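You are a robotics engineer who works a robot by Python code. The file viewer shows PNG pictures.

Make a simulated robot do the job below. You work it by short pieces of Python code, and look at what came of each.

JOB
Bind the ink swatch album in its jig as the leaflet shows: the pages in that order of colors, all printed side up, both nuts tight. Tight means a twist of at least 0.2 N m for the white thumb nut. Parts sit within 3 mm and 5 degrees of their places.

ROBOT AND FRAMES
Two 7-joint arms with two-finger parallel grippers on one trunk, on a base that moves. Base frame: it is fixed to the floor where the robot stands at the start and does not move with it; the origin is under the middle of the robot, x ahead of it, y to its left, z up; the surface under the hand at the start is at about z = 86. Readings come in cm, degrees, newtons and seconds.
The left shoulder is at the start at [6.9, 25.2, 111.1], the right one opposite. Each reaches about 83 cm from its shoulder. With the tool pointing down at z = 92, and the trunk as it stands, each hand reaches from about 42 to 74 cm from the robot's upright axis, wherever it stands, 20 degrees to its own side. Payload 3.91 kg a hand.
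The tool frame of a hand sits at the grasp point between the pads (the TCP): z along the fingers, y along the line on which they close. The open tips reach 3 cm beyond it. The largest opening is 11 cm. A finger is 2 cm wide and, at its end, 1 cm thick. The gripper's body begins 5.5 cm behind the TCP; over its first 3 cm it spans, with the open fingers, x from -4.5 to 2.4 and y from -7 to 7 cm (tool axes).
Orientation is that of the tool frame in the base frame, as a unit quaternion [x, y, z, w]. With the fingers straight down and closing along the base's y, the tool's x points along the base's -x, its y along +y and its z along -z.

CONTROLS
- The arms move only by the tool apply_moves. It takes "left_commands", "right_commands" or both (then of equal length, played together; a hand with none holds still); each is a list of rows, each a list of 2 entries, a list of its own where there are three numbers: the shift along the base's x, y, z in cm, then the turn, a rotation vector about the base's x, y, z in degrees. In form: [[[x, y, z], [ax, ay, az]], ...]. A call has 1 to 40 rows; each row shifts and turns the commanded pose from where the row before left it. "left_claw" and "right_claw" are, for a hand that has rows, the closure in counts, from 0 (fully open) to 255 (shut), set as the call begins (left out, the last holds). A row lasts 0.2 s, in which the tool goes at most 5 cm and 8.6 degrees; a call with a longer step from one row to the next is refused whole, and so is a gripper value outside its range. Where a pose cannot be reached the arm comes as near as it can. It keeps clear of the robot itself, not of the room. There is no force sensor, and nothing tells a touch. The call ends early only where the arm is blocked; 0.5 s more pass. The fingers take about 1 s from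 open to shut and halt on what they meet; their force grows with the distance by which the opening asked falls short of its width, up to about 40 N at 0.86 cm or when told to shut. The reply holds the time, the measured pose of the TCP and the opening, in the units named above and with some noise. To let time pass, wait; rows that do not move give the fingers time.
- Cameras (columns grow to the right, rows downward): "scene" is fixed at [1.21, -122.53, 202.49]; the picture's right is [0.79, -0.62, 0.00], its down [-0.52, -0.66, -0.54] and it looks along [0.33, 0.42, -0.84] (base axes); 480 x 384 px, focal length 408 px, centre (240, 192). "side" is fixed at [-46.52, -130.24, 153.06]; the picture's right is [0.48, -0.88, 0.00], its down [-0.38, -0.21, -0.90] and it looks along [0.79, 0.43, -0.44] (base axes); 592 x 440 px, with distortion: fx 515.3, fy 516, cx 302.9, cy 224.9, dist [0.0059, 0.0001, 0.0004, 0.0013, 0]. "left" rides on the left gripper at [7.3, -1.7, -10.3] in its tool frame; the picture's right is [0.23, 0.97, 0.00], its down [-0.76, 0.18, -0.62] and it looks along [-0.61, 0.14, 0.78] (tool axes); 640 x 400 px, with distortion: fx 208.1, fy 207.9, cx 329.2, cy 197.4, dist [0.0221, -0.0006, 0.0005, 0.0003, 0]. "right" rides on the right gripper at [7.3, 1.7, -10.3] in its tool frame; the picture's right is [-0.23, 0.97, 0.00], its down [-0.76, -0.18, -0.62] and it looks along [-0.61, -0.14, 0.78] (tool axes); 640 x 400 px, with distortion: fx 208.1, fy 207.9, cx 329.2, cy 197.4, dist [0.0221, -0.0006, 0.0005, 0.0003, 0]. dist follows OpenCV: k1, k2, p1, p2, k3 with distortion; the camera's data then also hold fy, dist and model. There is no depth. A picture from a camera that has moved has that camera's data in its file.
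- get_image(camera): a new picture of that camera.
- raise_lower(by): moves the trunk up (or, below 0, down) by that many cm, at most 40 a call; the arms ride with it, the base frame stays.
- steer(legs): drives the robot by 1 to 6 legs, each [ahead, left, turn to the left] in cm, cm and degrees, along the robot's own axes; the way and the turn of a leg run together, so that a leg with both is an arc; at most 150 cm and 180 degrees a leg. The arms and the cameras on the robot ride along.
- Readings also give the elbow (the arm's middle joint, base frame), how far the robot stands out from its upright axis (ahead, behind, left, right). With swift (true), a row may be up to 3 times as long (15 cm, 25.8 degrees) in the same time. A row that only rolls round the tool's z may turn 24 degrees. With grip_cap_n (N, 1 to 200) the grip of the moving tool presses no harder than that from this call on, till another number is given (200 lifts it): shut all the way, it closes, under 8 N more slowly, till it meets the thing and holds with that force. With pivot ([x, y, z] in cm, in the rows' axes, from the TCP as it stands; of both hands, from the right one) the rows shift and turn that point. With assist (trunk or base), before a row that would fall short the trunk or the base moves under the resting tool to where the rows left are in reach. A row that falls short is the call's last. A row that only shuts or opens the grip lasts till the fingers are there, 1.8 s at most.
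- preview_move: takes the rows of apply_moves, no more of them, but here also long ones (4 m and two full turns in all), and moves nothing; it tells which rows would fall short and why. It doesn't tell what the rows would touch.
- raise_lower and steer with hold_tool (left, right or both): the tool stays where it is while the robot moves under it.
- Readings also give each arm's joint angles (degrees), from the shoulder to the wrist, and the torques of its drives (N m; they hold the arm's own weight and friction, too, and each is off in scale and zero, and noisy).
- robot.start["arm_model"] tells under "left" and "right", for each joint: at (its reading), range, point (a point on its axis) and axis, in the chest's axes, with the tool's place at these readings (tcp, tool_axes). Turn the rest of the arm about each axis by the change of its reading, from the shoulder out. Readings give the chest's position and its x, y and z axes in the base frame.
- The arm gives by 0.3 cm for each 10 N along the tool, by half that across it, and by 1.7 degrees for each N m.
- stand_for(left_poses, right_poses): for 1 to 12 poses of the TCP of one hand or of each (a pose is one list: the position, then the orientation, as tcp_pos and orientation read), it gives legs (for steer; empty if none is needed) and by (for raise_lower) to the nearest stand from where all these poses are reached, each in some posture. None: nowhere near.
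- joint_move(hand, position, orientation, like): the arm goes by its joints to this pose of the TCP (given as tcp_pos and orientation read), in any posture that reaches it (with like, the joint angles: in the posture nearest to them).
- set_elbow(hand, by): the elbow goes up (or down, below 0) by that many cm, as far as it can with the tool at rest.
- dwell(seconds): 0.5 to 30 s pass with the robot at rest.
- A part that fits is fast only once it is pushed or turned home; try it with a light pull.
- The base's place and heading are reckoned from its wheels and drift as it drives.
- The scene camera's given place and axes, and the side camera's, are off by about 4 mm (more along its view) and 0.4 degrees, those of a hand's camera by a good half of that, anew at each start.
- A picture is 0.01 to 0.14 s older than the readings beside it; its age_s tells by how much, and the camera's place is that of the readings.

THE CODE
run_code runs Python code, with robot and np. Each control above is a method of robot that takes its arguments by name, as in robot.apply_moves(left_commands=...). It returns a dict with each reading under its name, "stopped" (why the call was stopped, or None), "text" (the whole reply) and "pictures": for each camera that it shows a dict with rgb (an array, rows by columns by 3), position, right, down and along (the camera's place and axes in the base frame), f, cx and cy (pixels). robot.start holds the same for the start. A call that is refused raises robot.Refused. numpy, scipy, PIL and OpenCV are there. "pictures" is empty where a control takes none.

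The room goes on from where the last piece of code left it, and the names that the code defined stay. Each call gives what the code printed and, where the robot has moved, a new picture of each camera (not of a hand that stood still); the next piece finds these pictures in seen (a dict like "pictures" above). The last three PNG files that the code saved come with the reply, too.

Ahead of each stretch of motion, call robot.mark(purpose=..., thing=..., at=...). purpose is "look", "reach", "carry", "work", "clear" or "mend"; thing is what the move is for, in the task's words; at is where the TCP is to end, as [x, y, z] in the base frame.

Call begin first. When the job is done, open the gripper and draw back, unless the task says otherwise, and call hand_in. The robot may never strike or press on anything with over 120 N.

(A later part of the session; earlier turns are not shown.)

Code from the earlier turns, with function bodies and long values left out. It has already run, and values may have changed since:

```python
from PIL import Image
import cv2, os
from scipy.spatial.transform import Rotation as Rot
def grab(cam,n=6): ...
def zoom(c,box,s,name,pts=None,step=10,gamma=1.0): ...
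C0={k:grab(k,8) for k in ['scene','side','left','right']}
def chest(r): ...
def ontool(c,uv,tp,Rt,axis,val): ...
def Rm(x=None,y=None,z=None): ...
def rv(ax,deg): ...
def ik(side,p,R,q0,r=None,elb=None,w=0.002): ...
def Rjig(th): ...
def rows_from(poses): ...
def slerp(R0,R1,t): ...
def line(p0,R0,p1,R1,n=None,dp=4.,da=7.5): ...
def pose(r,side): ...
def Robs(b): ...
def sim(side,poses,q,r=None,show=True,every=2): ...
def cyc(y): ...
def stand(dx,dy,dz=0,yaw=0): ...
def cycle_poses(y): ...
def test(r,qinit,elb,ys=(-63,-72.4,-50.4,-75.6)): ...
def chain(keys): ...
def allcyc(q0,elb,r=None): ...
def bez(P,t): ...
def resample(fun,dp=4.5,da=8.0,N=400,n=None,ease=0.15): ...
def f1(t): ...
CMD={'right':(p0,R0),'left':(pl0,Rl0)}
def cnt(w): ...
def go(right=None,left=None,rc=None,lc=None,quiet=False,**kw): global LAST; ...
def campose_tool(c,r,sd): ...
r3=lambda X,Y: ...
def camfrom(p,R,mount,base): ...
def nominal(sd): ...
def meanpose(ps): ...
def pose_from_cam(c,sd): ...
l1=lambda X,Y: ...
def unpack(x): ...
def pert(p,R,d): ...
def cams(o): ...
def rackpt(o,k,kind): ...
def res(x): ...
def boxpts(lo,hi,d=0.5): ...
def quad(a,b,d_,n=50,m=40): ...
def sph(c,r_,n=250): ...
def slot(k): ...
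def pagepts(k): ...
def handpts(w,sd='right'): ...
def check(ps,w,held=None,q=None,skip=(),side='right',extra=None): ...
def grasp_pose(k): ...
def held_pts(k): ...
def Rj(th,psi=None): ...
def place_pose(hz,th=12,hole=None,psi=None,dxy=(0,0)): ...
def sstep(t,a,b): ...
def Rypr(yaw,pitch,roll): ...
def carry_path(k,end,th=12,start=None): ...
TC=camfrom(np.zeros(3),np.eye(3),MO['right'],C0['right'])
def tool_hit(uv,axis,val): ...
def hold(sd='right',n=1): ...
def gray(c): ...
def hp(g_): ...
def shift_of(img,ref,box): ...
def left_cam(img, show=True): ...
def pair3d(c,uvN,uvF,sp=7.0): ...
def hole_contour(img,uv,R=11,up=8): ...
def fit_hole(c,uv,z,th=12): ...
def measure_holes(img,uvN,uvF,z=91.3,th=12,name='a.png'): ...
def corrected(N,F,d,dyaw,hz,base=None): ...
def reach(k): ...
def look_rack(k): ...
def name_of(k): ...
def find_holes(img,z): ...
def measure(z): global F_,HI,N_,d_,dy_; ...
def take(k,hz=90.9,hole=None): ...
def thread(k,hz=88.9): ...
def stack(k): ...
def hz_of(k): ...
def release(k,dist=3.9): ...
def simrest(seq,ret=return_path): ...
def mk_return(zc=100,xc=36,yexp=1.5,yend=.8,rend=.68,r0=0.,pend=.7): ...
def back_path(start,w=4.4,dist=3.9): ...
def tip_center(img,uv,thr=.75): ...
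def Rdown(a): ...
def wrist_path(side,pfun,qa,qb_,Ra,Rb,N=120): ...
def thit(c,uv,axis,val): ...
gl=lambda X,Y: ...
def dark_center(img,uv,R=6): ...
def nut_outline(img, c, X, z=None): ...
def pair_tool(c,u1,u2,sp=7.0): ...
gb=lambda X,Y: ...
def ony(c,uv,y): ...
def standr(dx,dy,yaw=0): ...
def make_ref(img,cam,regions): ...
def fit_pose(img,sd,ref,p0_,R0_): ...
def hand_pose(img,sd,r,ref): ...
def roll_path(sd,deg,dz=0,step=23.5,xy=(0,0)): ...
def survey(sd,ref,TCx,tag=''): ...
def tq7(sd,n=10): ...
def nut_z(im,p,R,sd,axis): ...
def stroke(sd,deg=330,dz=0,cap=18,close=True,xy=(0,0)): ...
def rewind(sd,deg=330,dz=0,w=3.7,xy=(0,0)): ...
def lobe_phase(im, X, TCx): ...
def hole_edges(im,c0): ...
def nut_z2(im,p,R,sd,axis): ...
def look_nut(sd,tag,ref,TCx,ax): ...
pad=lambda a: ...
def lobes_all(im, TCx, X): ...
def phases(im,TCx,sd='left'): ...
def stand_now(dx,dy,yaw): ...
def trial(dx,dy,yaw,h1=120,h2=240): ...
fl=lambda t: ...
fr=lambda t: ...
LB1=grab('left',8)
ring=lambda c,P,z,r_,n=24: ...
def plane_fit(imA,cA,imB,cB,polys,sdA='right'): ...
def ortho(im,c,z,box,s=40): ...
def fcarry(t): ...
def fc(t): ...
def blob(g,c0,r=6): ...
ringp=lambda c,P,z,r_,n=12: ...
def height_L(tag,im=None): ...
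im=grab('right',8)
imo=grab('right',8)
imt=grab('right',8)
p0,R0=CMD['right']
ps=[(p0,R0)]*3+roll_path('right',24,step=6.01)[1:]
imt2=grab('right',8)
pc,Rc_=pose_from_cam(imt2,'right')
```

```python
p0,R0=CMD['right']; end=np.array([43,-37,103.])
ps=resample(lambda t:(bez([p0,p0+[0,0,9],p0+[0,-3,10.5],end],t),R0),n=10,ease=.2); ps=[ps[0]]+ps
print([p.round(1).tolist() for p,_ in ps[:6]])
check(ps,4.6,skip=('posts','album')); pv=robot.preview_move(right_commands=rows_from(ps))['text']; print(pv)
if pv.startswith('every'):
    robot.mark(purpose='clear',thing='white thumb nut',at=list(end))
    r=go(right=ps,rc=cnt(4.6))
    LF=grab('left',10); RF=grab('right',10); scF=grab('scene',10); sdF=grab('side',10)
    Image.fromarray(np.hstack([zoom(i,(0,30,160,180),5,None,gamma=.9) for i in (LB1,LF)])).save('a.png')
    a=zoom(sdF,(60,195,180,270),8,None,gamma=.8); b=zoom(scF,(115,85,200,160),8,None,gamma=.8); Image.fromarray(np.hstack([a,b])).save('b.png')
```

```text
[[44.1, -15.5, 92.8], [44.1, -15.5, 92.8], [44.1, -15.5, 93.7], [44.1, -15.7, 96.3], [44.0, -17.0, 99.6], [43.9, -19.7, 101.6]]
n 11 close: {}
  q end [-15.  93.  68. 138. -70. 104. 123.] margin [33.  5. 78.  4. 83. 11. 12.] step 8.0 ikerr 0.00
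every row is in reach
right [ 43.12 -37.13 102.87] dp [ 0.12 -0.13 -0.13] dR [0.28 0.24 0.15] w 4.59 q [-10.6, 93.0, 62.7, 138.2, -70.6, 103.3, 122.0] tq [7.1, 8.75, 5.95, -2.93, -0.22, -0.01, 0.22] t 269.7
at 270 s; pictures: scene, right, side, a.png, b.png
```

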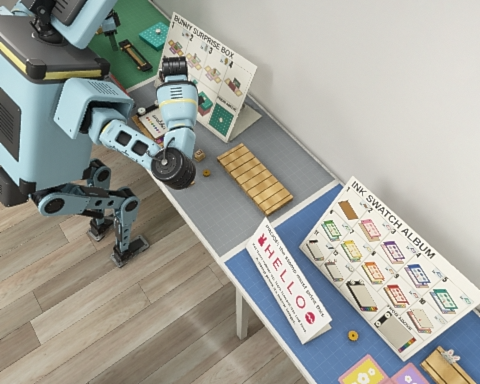

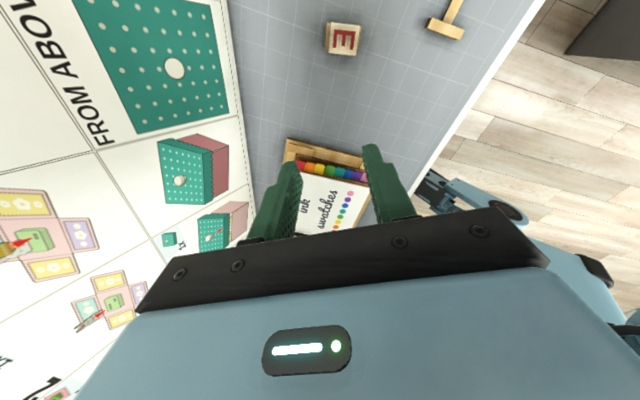

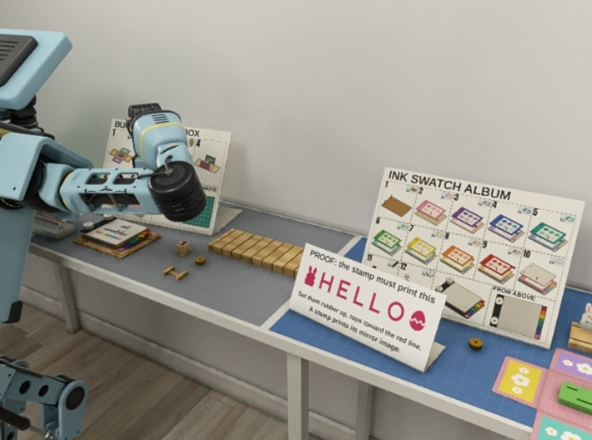

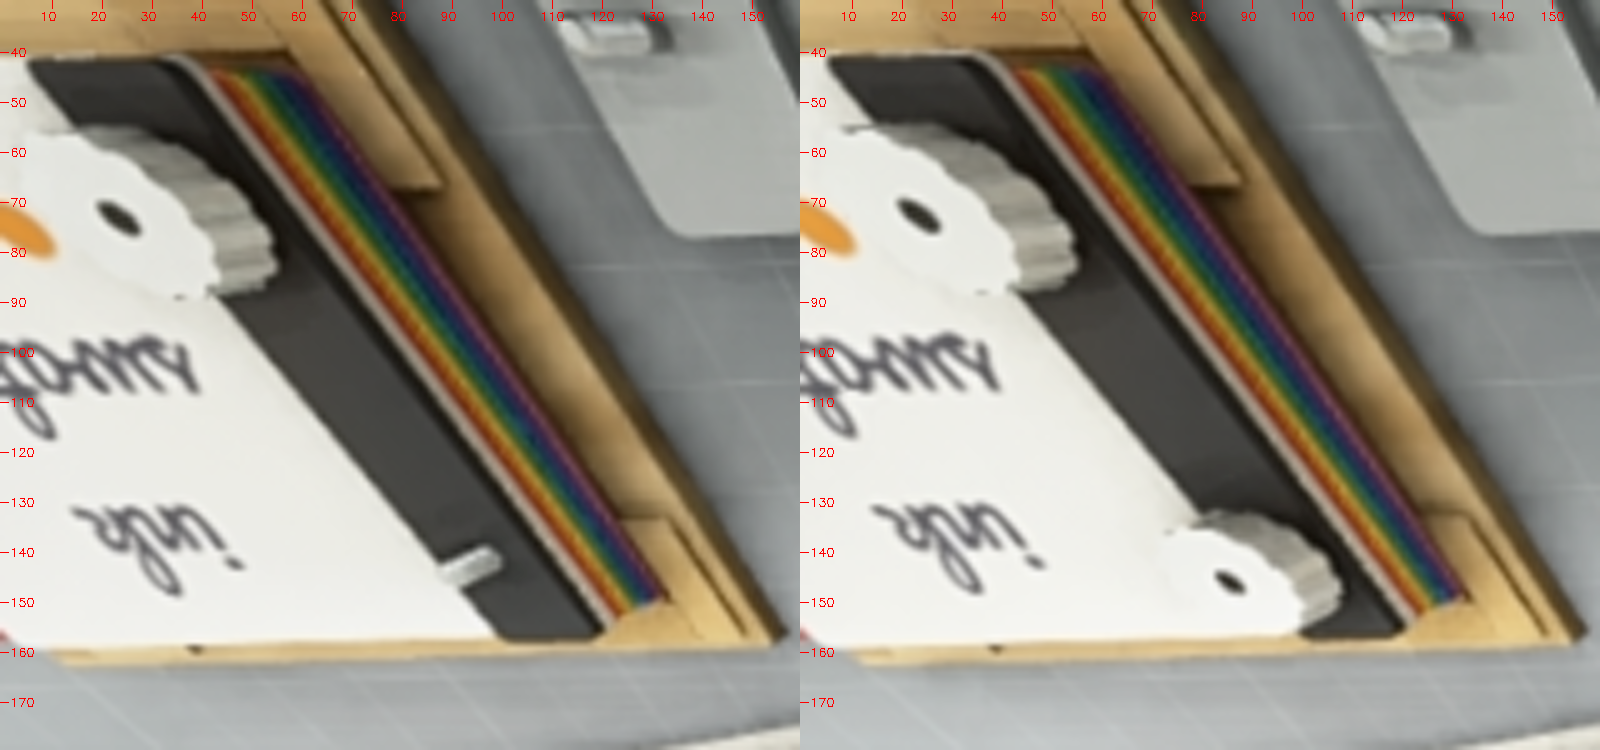

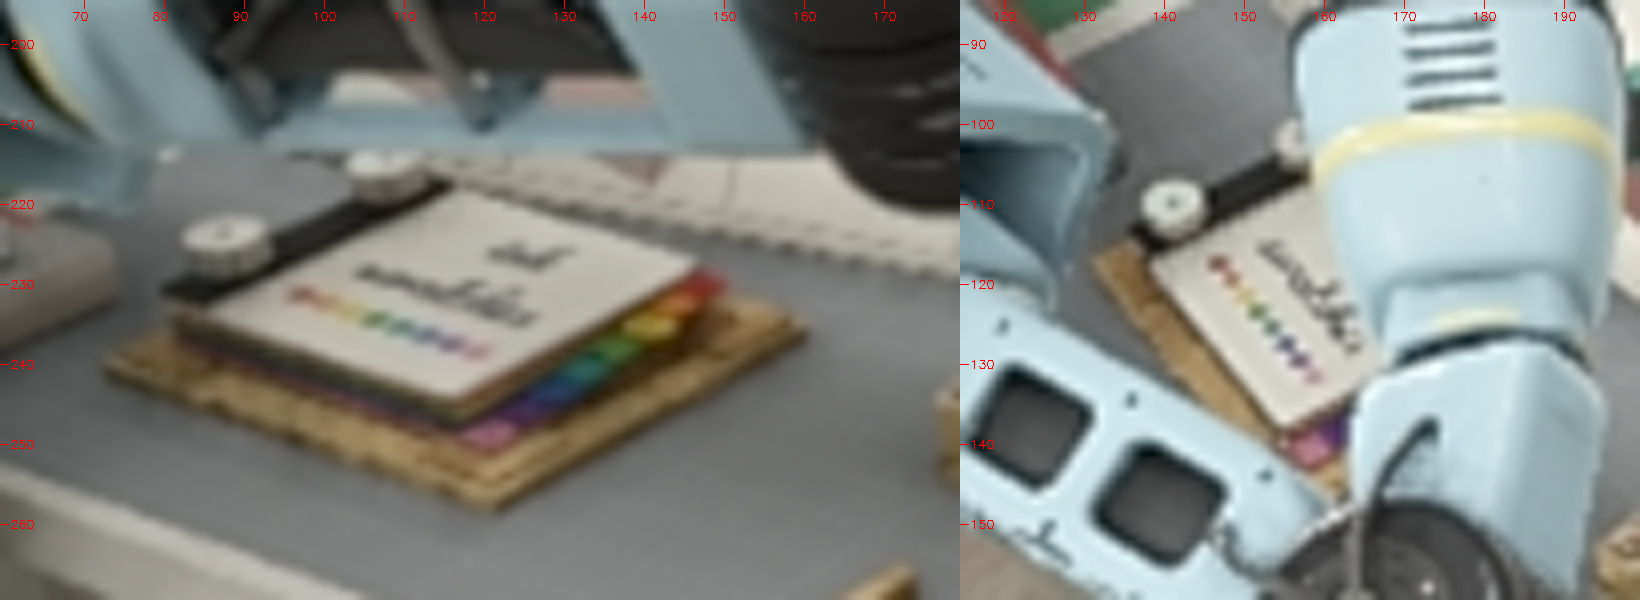

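```python
zoom(sdF,(365,160,592,355),5,'a.png')
zoom(RF,(275,130,385,240),8,'b.png',gamma=.85)
s0=C0['side']; c0=C0['scene']
for nm,box in [('jig',(108,245,136,262)),('jig right',(148,230,166,245)),('E',(174,237,195,258)),('yellow nut',(191,253,209,269)),('key',(160,264,192,283)),('rack',(215,243,285,278)),('HELLO',(300,255,430,340)),('leaflet',(385,170,575,330)),('holder',(40,226,76,242))]:
    print(nm,[np.round(x,2) for x in shift_of(sdF,s0,box)])
for nm,box in [('bunny',(200,30,255,135)),('green mat',(118,20,170,72))]:
    print(nm,[np.round(x,2) for x in shift_of(scF,c0,box)])
Image.fromarray(np.hstack([cv2.resize(c0['rgb'],None,fx=1.7,fy=1.7),cv2.resize(scF['rgb'],None,fx=1.7,fy=1.7)])).save('c.png')
```

```text
jig [array([-45.24, -13.98]), np.float64(0.31)]
jig right [array([ 1.32, -0.61]), np.float64(0.84)]
E [array([-0.2 ,  0.49]), np.float64(0.81)]
yellow nut [array([-0.08,  0.26]), np.float64(0.96)]
key [array([ 0.02, -0.5 ]), np.float64(0.33)]
rack [array([ 1.99, -0.81]), np.float64(0.45)]
HELLO [array([-0.,  0.]), np.float64(1.0)]
leaflet [array([0., 0.]), np.float64(1.0)]
holder [array([0.39, 0.38]), np.float64(0.96)]
bunny [array([0.02, 0.03]), np.float64(0.97)]
green mat [array([-0.01,  0.19]), np.float64(0.67)]
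at 270 s; pictures: a.png, b.png, c.png
```

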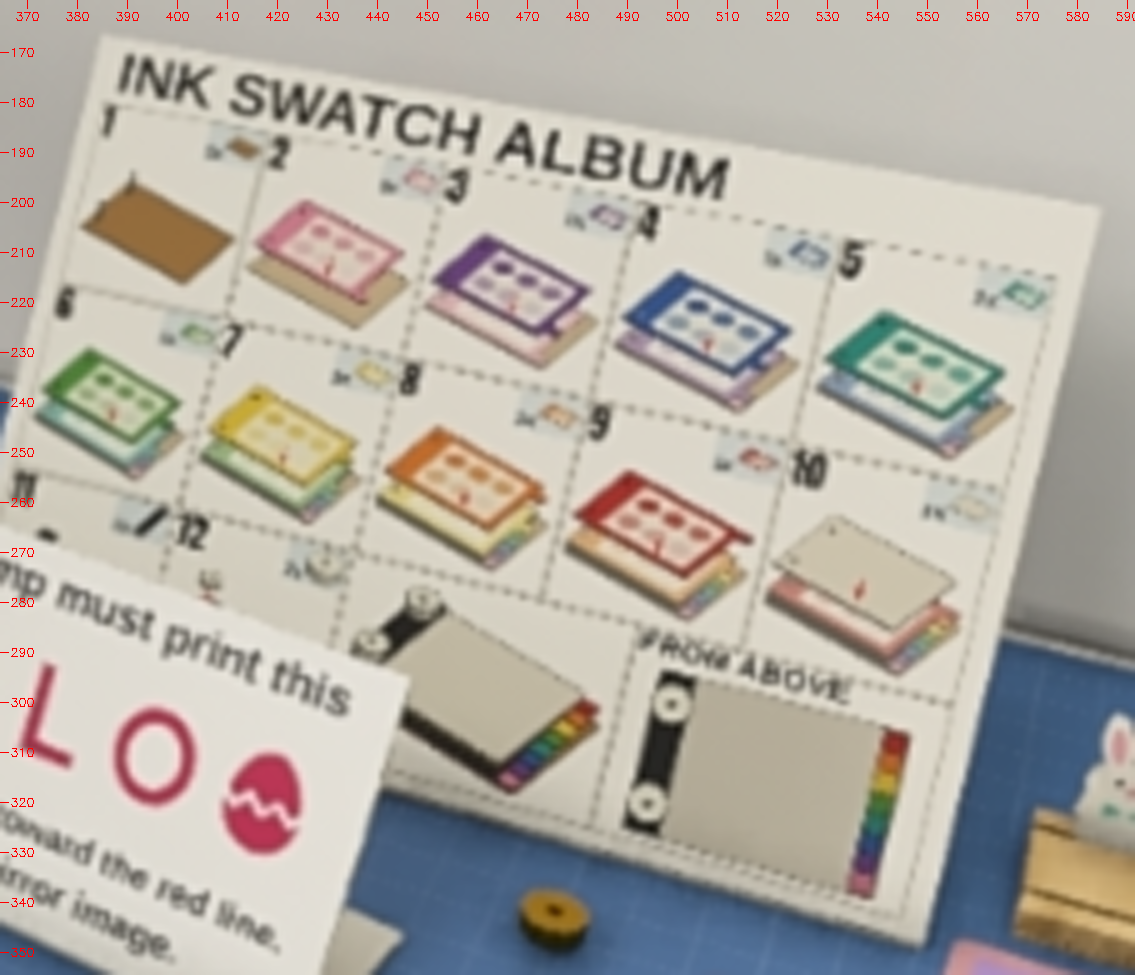

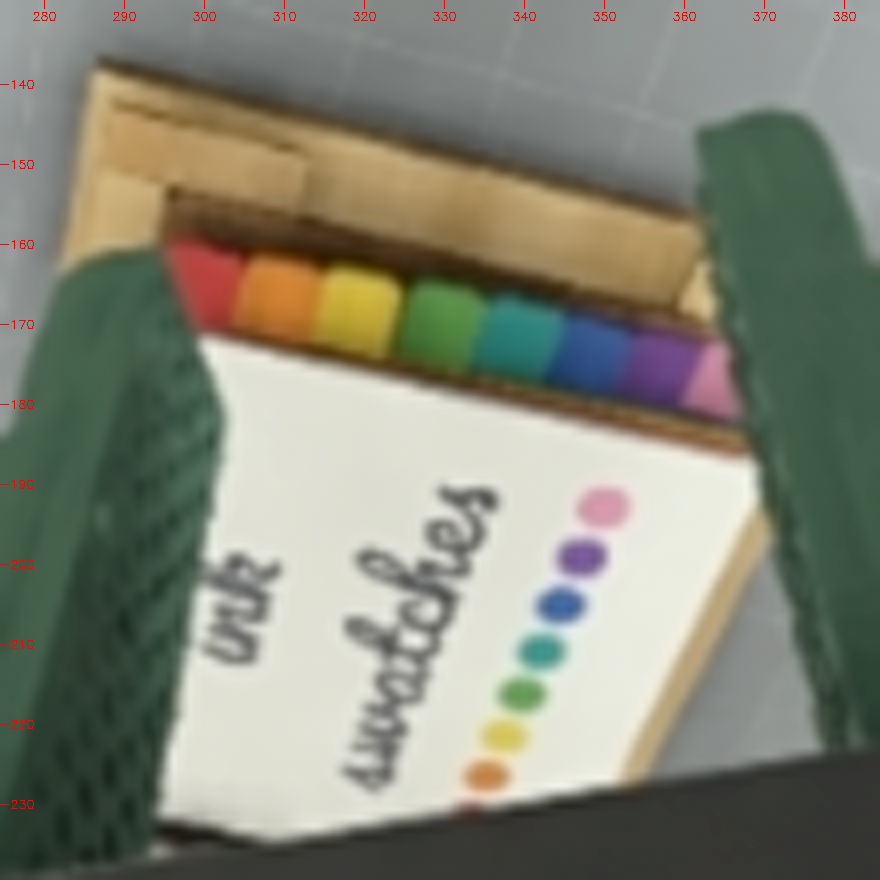

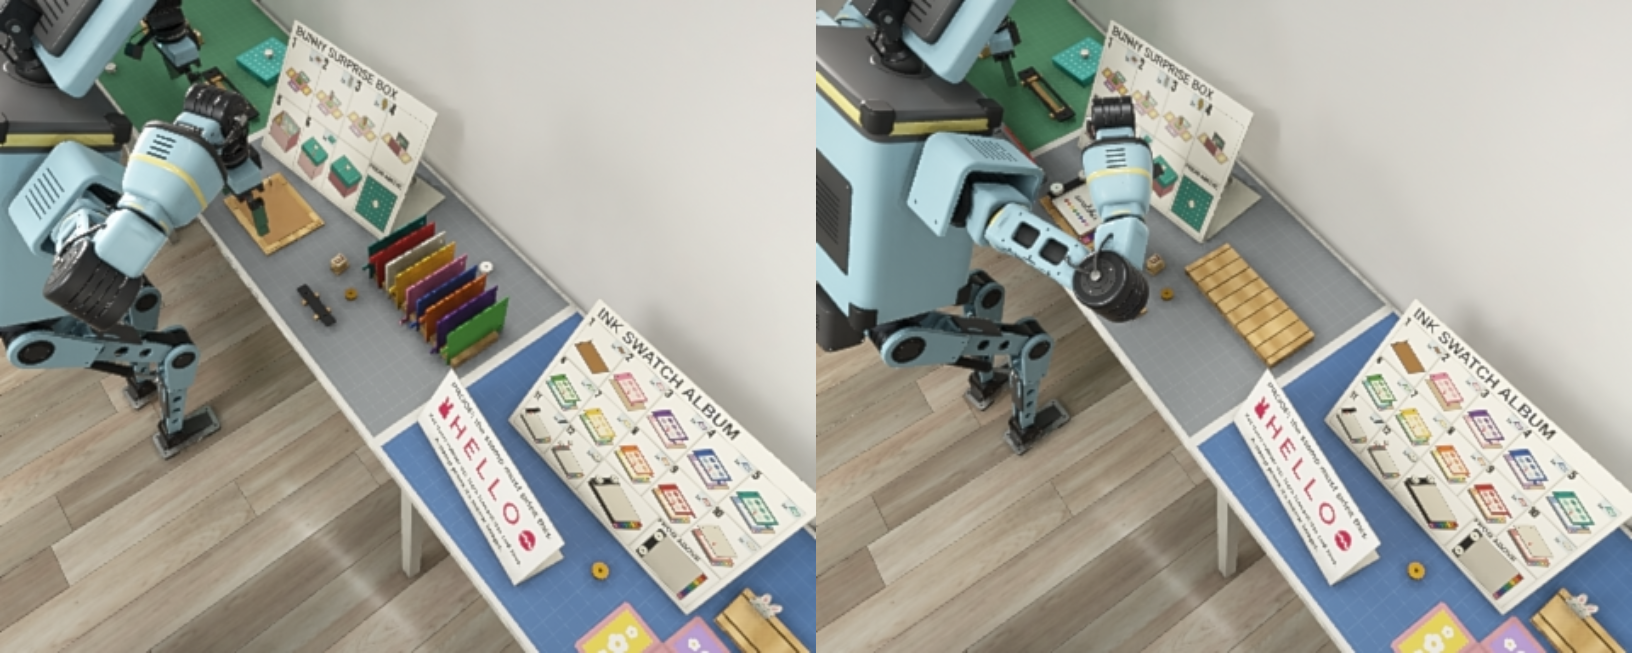

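Request:
hand_in()

```text
Handed in.
```

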